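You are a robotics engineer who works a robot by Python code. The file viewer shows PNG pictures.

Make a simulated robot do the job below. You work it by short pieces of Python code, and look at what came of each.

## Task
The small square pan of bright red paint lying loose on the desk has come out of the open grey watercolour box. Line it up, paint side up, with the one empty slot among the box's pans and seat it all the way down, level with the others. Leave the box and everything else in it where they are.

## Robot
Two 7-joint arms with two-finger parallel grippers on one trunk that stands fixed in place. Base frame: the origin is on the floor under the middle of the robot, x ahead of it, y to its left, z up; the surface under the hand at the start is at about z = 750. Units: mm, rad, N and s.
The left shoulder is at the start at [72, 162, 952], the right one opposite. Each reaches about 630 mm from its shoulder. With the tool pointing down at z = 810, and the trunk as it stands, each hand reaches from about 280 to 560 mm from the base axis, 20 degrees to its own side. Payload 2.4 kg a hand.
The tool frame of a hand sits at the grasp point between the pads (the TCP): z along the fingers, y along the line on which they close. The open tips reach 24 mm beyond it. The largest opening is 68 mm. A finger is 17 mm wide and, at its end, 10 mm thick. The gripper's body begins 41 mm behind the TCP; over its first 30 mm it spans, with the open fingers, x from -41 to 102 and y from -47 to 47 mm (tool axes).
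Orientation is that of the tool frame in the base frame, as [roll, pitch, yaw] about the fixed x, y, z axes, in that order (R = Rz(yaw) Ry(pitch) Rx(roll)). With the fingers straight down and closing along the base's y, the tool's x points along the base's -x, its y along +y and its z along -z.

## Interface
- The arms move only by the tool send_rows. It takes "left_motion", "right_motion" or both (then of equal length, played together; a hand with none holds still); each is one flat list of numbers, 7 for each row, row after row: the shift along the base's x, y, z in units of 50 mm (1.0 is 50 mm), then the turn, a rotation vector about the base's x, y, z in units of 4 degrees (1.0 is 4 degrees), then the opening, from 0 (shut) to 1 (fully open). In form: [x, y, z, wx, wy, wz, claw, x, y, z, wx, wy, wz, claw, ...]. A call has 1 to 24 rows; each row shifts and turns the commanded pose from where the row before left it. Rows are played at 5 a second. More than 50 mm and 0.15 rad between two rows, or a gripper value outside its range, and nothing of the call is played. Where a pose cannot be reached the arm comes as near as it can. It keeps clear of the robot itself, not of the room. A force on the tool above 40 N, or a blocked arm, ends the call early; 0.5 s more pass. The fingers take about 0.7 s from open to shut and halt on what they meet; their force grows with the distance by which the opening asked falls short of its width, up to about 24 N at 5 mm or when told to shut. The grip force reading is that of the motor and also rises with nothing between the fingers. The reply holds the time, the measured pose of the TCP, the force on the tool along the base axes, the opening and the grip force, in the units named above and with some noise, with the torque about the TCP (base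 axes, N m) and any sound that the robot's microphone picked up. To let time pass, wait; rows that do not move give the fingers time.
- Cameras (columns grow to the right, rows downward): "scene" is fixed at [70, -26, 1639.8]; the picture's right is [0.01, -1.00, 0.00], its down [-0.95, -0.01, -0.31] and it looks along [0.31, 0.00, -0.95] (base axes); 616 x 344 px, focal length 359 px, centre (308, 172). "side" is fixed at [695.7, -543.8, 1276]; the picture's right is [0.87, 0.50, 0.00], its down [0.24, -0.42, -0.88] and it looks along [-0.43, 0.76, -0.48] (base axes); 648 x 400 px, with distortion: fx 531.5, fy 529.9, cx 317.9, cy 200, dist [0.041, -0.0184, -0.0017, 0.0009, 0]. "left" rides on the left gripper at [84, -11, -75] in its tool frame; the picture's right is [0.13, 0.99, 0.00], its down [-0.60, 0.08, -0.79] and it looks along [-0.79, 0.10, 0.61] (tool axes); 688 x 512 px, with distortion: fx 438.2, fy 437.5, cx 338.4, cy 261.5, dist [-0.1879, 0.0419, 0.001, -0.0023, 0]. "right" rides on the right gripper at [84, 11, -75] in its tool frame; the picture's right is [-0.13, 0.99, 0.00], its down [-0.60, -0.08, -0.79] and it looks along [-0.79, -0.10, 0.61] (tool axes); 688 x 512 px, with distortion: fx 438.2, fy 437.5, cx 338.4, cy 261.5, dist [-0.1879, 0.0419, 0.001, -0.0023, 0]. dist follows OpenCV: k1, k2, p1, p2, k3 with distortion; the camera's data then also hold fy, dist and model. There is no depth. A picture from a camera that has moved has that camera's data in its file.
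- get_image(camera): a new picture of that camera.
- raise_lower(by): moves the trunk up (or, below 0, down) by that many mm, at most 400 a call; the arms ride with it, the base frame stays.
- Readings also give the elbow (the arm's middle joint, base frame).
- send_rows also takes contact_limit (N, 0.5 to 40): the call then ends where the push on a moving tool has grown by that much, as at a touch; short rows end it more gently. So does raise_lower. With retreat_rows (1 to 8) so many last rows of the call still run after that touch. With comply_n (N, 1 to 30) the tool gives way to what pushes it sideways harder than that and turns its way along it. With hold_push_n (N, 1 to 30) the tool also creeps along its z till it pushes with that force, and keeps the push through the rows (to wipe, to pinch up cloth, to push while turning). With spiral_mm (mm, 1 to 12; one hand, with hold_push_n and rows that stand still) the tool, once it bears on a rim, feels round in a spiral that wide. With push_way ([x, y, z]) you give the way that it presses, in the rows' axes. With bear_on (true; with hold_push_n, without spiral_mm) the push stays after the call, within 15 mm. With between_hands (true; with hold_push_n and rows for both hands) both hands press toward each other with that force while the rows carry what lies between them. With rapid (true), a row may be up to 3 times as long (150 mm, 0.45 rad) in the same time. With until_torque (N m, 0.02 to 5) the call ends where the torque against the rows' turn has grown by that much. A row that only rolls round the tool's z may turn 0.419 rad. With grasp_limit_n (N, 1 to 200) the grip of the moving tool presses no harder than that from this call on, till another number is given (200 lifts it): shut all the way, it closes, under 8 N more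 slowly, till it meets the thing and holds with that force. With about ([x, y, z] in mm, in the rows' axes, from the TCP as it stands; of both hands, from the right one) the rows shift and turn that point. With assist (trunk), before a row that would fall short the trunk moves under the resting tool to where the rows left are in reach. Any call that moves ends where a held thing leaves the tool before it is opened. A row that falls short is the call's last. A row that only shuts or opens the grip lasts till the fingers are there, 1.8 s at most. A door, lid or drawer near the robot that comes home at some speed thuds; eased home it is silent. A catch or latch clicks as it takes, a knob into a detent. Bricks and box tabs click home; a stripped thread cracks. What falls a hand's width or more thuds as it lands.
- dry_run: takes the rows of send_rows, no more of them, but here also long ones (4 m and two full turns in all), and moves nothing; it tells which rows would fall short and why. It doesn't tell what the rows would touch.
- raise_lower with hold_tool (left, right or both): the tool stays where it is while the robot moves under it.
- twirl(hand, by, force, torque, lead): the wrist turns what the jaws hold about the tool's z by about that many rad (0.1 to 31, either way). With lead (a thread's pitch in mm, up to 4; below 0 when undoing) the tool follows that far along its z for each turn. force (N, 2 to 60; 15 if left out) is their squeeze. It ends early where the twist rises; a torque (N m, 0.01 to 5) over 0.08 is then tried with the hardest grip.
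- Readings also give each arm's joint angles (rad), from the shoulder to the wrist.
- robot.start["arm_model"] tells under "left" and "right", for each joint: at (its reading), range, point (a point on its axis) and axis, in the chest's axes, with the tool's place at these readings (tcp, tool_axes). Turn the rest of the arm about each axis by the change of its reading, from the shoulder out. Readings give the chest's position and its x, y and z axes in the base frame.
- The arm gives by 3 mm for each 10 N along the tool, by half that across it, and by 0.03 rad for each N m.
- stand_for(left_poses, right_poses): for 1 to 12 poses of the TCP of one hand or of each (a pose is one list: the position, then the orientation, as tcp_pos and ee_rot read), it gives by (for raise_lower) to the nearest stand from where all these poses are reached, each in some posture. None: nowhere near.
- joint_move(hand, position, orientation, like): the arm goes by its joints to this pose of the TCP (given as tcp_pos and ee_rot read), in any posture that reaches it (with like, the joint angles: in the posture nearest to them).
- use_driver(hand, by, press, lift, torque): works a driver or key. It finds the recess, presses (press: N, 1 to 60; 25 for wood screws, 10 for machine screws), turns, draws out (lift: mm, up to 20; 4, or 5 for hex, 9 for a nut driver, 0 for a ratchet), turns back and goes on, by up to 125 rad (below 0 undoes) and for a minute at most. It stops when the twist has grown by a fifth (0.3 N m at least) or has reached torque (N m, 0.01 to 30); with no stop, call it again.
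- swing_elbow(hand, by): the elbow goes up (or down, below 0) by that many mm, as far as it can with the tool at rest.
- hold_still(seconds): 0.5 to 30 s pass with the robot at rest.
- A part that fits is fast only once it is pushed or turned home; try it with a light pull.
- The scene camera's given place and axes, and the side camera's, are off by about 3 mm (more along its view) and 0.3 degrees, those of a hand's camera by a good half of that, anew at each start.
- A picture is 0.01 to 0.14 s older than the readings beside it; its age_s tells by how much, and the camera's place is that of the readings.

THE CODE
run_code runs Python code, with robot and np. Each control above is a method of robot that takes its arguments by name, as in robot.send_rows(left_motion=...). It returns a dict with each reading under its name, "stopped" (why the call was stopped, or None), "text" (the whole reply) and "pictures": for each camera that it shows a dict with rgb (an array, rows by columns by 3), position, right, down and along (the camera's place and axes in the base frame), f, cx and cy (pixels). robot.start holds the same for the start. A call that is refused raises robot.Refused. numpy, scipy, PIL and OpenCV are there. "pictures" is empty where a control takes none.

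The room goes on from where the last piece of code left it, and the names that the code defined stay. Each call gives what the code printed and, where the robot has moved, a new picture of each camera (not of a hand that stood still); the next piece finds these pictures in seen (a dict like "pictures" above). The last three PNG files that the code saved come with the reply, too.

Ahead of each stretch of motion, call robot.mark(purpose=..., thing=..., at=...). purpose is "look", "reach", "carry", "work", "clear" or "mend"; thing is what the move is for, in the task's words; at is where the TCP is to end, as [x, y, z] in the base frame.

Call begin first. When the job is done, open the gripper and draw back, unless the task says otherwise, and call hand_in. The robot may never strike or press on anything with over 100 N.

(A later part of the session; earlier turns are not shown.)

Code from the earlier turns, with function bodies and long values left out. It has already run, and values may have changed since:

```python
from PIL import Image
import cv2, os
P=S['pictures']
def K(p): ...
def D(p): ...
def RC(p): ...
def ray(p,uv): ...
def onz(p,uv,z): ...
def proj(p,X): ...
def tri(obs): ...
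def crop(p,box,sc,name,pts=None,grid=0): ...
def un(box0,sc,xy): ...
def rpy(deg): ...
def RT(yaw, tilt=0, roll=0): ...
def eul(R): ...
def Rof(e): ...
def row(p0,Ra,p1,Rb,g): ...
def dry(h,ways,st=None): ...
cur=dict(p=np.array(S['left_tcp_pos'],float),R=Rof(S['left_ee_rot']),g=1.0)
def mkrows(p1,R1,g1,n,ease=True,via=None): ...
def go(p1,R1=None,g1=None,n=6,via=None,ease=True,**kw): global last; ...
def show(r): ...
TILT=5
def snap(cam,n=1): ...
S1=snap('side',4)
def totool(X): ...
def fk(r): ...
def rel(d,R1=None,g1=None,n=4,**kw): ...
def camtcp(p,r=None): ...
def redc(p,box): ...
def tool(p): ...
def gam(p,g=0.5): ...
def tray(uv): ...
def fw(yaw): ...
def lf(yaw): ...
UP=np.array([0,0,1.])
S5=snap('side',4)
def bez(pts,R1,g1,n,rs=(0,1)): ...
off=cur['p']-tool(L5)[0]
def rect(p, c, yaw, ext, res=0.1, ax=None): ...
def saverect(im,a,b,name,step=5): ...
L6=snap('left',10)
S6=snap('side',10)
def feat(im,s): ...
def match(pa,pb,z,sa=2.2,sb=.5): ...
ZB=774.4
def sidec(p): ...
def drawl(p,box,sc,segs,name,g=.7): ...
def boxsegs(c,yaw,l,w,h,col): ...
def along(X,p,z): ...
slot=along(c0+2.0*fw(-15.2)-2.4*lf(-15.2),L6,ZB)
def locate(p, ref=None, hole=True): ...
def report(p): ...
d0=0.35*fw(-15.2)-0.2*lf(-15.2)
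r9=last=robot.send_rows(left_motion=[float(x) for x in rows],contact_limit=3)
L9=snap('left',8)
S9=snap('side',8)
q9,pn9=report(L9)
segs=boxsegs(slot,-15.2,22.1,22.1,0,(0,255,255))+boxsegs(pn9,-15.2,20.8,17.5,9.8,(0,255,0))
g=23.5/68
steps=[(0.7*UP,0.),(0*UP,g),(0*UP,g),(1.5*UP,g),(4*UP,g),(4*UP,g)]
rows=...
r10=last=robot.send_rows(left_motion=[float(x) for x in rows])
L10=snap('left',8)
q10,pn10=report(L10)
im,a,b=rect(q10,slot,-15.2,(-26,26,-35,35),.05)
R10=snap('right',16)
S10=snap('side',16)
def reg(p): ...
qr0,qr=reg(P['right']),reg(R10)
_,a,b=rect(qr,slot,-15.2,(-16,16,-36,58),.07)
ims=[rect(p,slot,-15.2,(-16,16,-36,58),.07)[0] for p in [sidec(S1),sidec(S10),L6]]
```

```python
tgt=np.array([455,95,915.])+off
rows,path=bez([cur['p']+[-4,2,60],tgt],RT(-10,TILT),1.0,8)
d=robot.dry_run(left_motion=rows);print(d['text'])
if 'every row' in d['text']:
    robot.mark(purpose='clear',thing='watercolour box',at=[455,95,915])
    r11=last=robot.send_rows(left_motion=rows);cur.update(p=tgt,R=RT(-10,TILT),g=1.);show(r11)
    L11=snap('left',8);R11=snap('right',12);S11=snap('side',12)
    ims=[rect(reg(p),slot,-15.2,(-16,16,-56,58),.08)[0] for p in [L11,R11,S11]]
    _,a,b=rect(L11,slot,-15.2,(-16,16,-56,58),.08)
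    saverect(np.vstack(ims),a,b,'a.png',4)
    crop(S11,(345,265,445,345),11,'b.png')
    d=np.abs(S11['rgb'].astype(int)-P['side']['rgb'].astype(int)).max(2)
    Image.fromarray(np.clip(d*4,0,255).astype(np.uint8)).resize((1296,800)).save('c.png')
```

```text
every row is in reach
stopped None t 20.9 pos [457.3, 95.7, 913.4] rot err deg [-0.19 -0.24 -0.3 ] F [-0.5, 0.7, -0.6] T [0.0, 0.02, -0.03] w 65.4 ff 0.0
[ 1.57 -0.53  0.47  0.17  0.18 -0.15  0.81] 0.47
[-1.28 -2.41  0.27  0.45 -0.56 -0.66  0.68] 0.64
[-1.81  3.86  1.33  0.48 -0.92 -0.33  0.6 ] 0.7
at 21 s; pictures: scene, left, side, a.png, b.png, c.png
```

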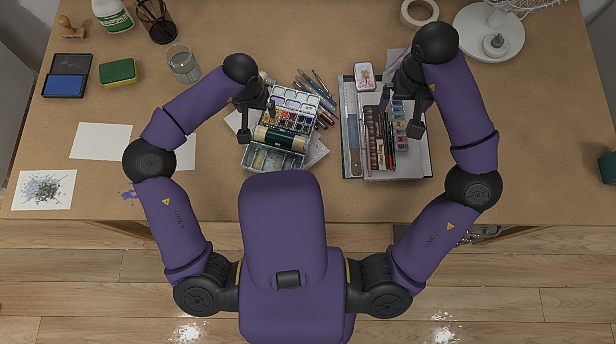

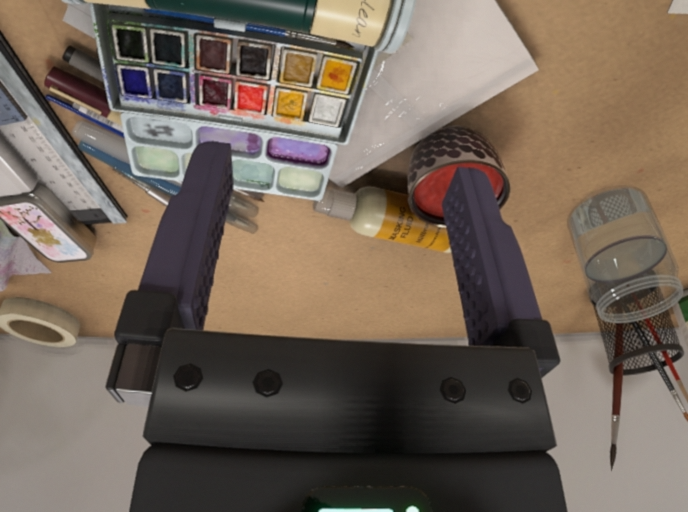

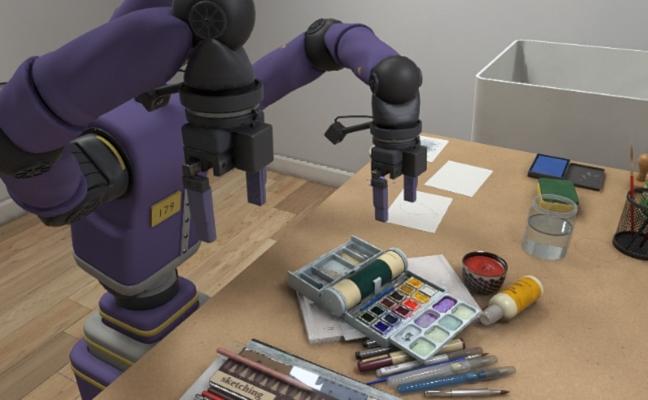

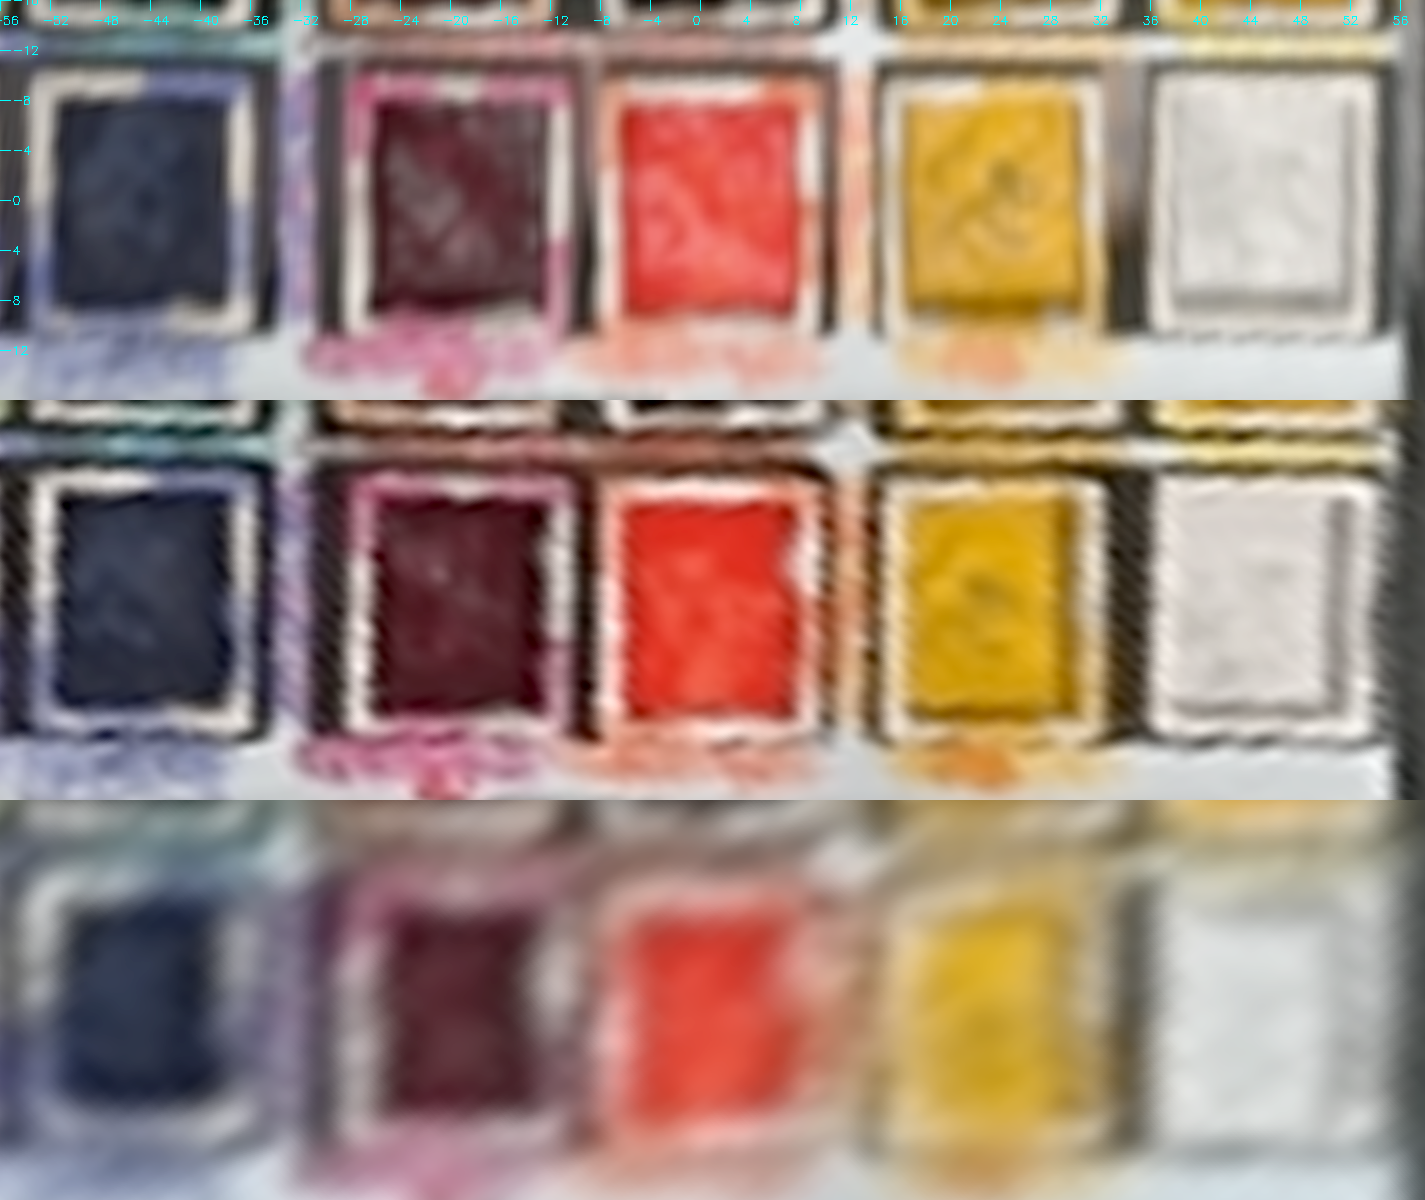

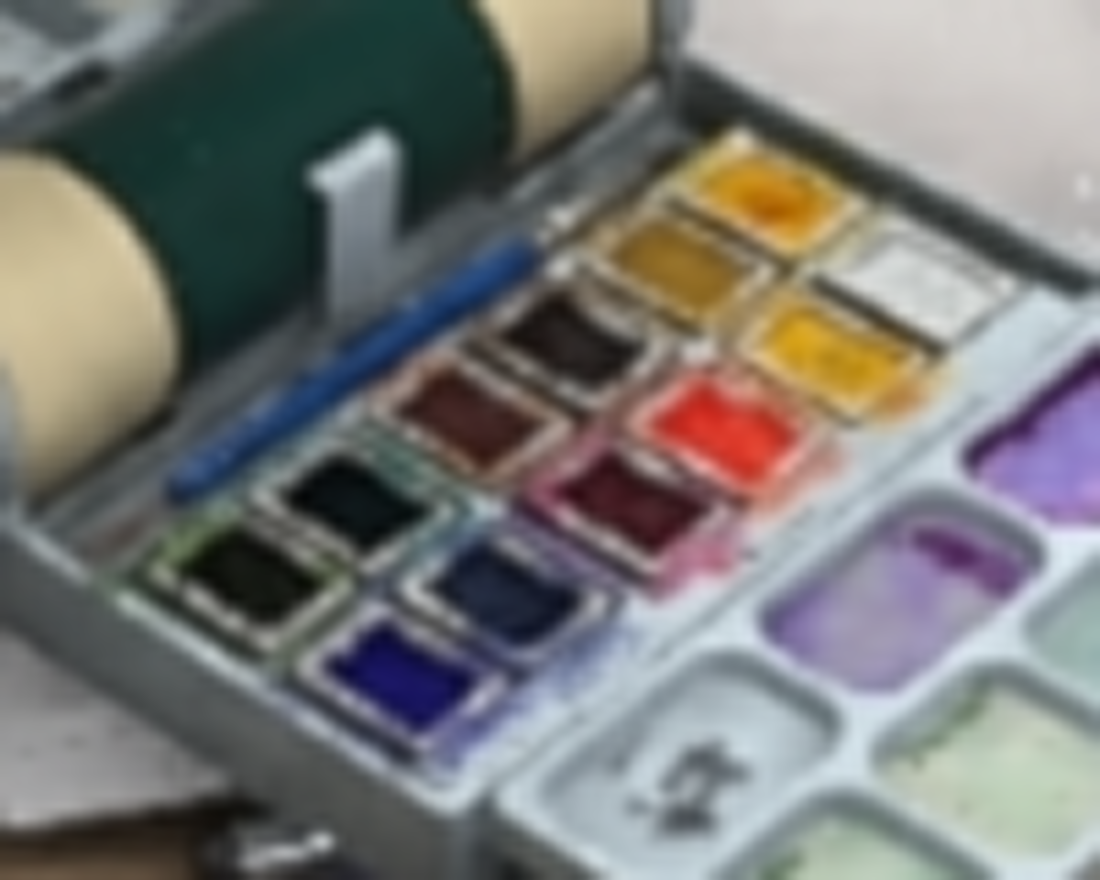

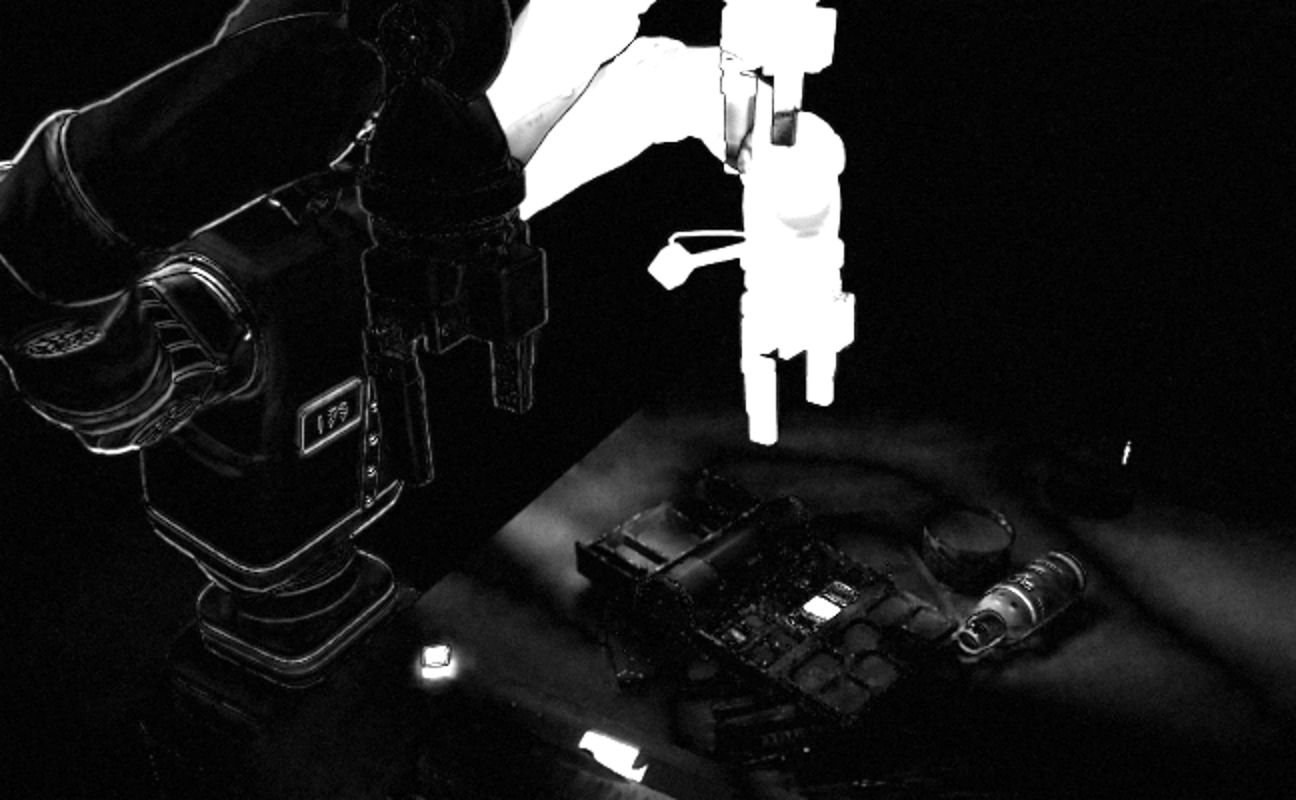

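```python
ps=[P['side'],S1,S5,S6,S9,S11]
Image.fromarray(np.vstack([np.hstack([cv2.resize(p['rgb'][265:335,470:550],None,fx=3,fy=3,interpolation=cv2.INTER_CUBIC) for p in ps]),np.hstack([cv2.resize(p['rgb'][330:400,270:350],None,fx=3,fy=3,interpolation=cv2.INTER_CUBIC) for p in ps])])).save('a.png')
def yc(p):
    a=p['rgb'][270:330,480:550].astype(float);w=np.clip((a[...,0]-a[...,2])/(a[...,0]+a[...,2]+1)-.45,0,.15)
    yy,xx=np.mgrid[270:330,480:550];return ((w*xx).sum()/w.sum(),(w*yy).sum()/w.sum())
for p in ps: print(onz(p,yc(p),770).round(1))
```

```text
[644.3 159.2 770. ]
[644.1 159.3 770. ]
[644.1 159.3 770. ]
[644.7 159.  770. ]
[644.9 160.8 770. ]
[645.3 160.5 770. ]
at 21 s; pictures: a.png
```

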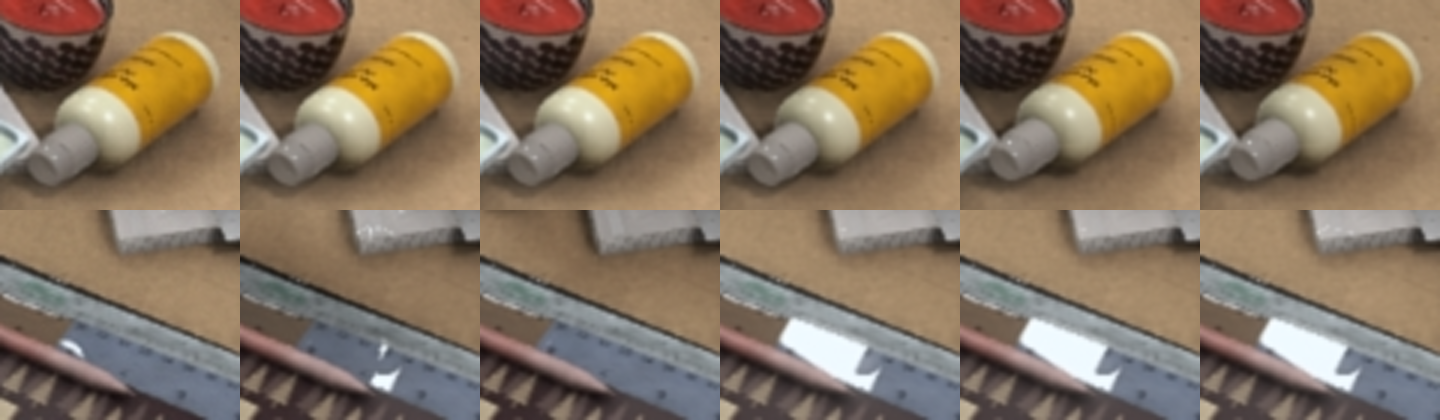

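Request:
hand_in()

```text
Handed in.
```

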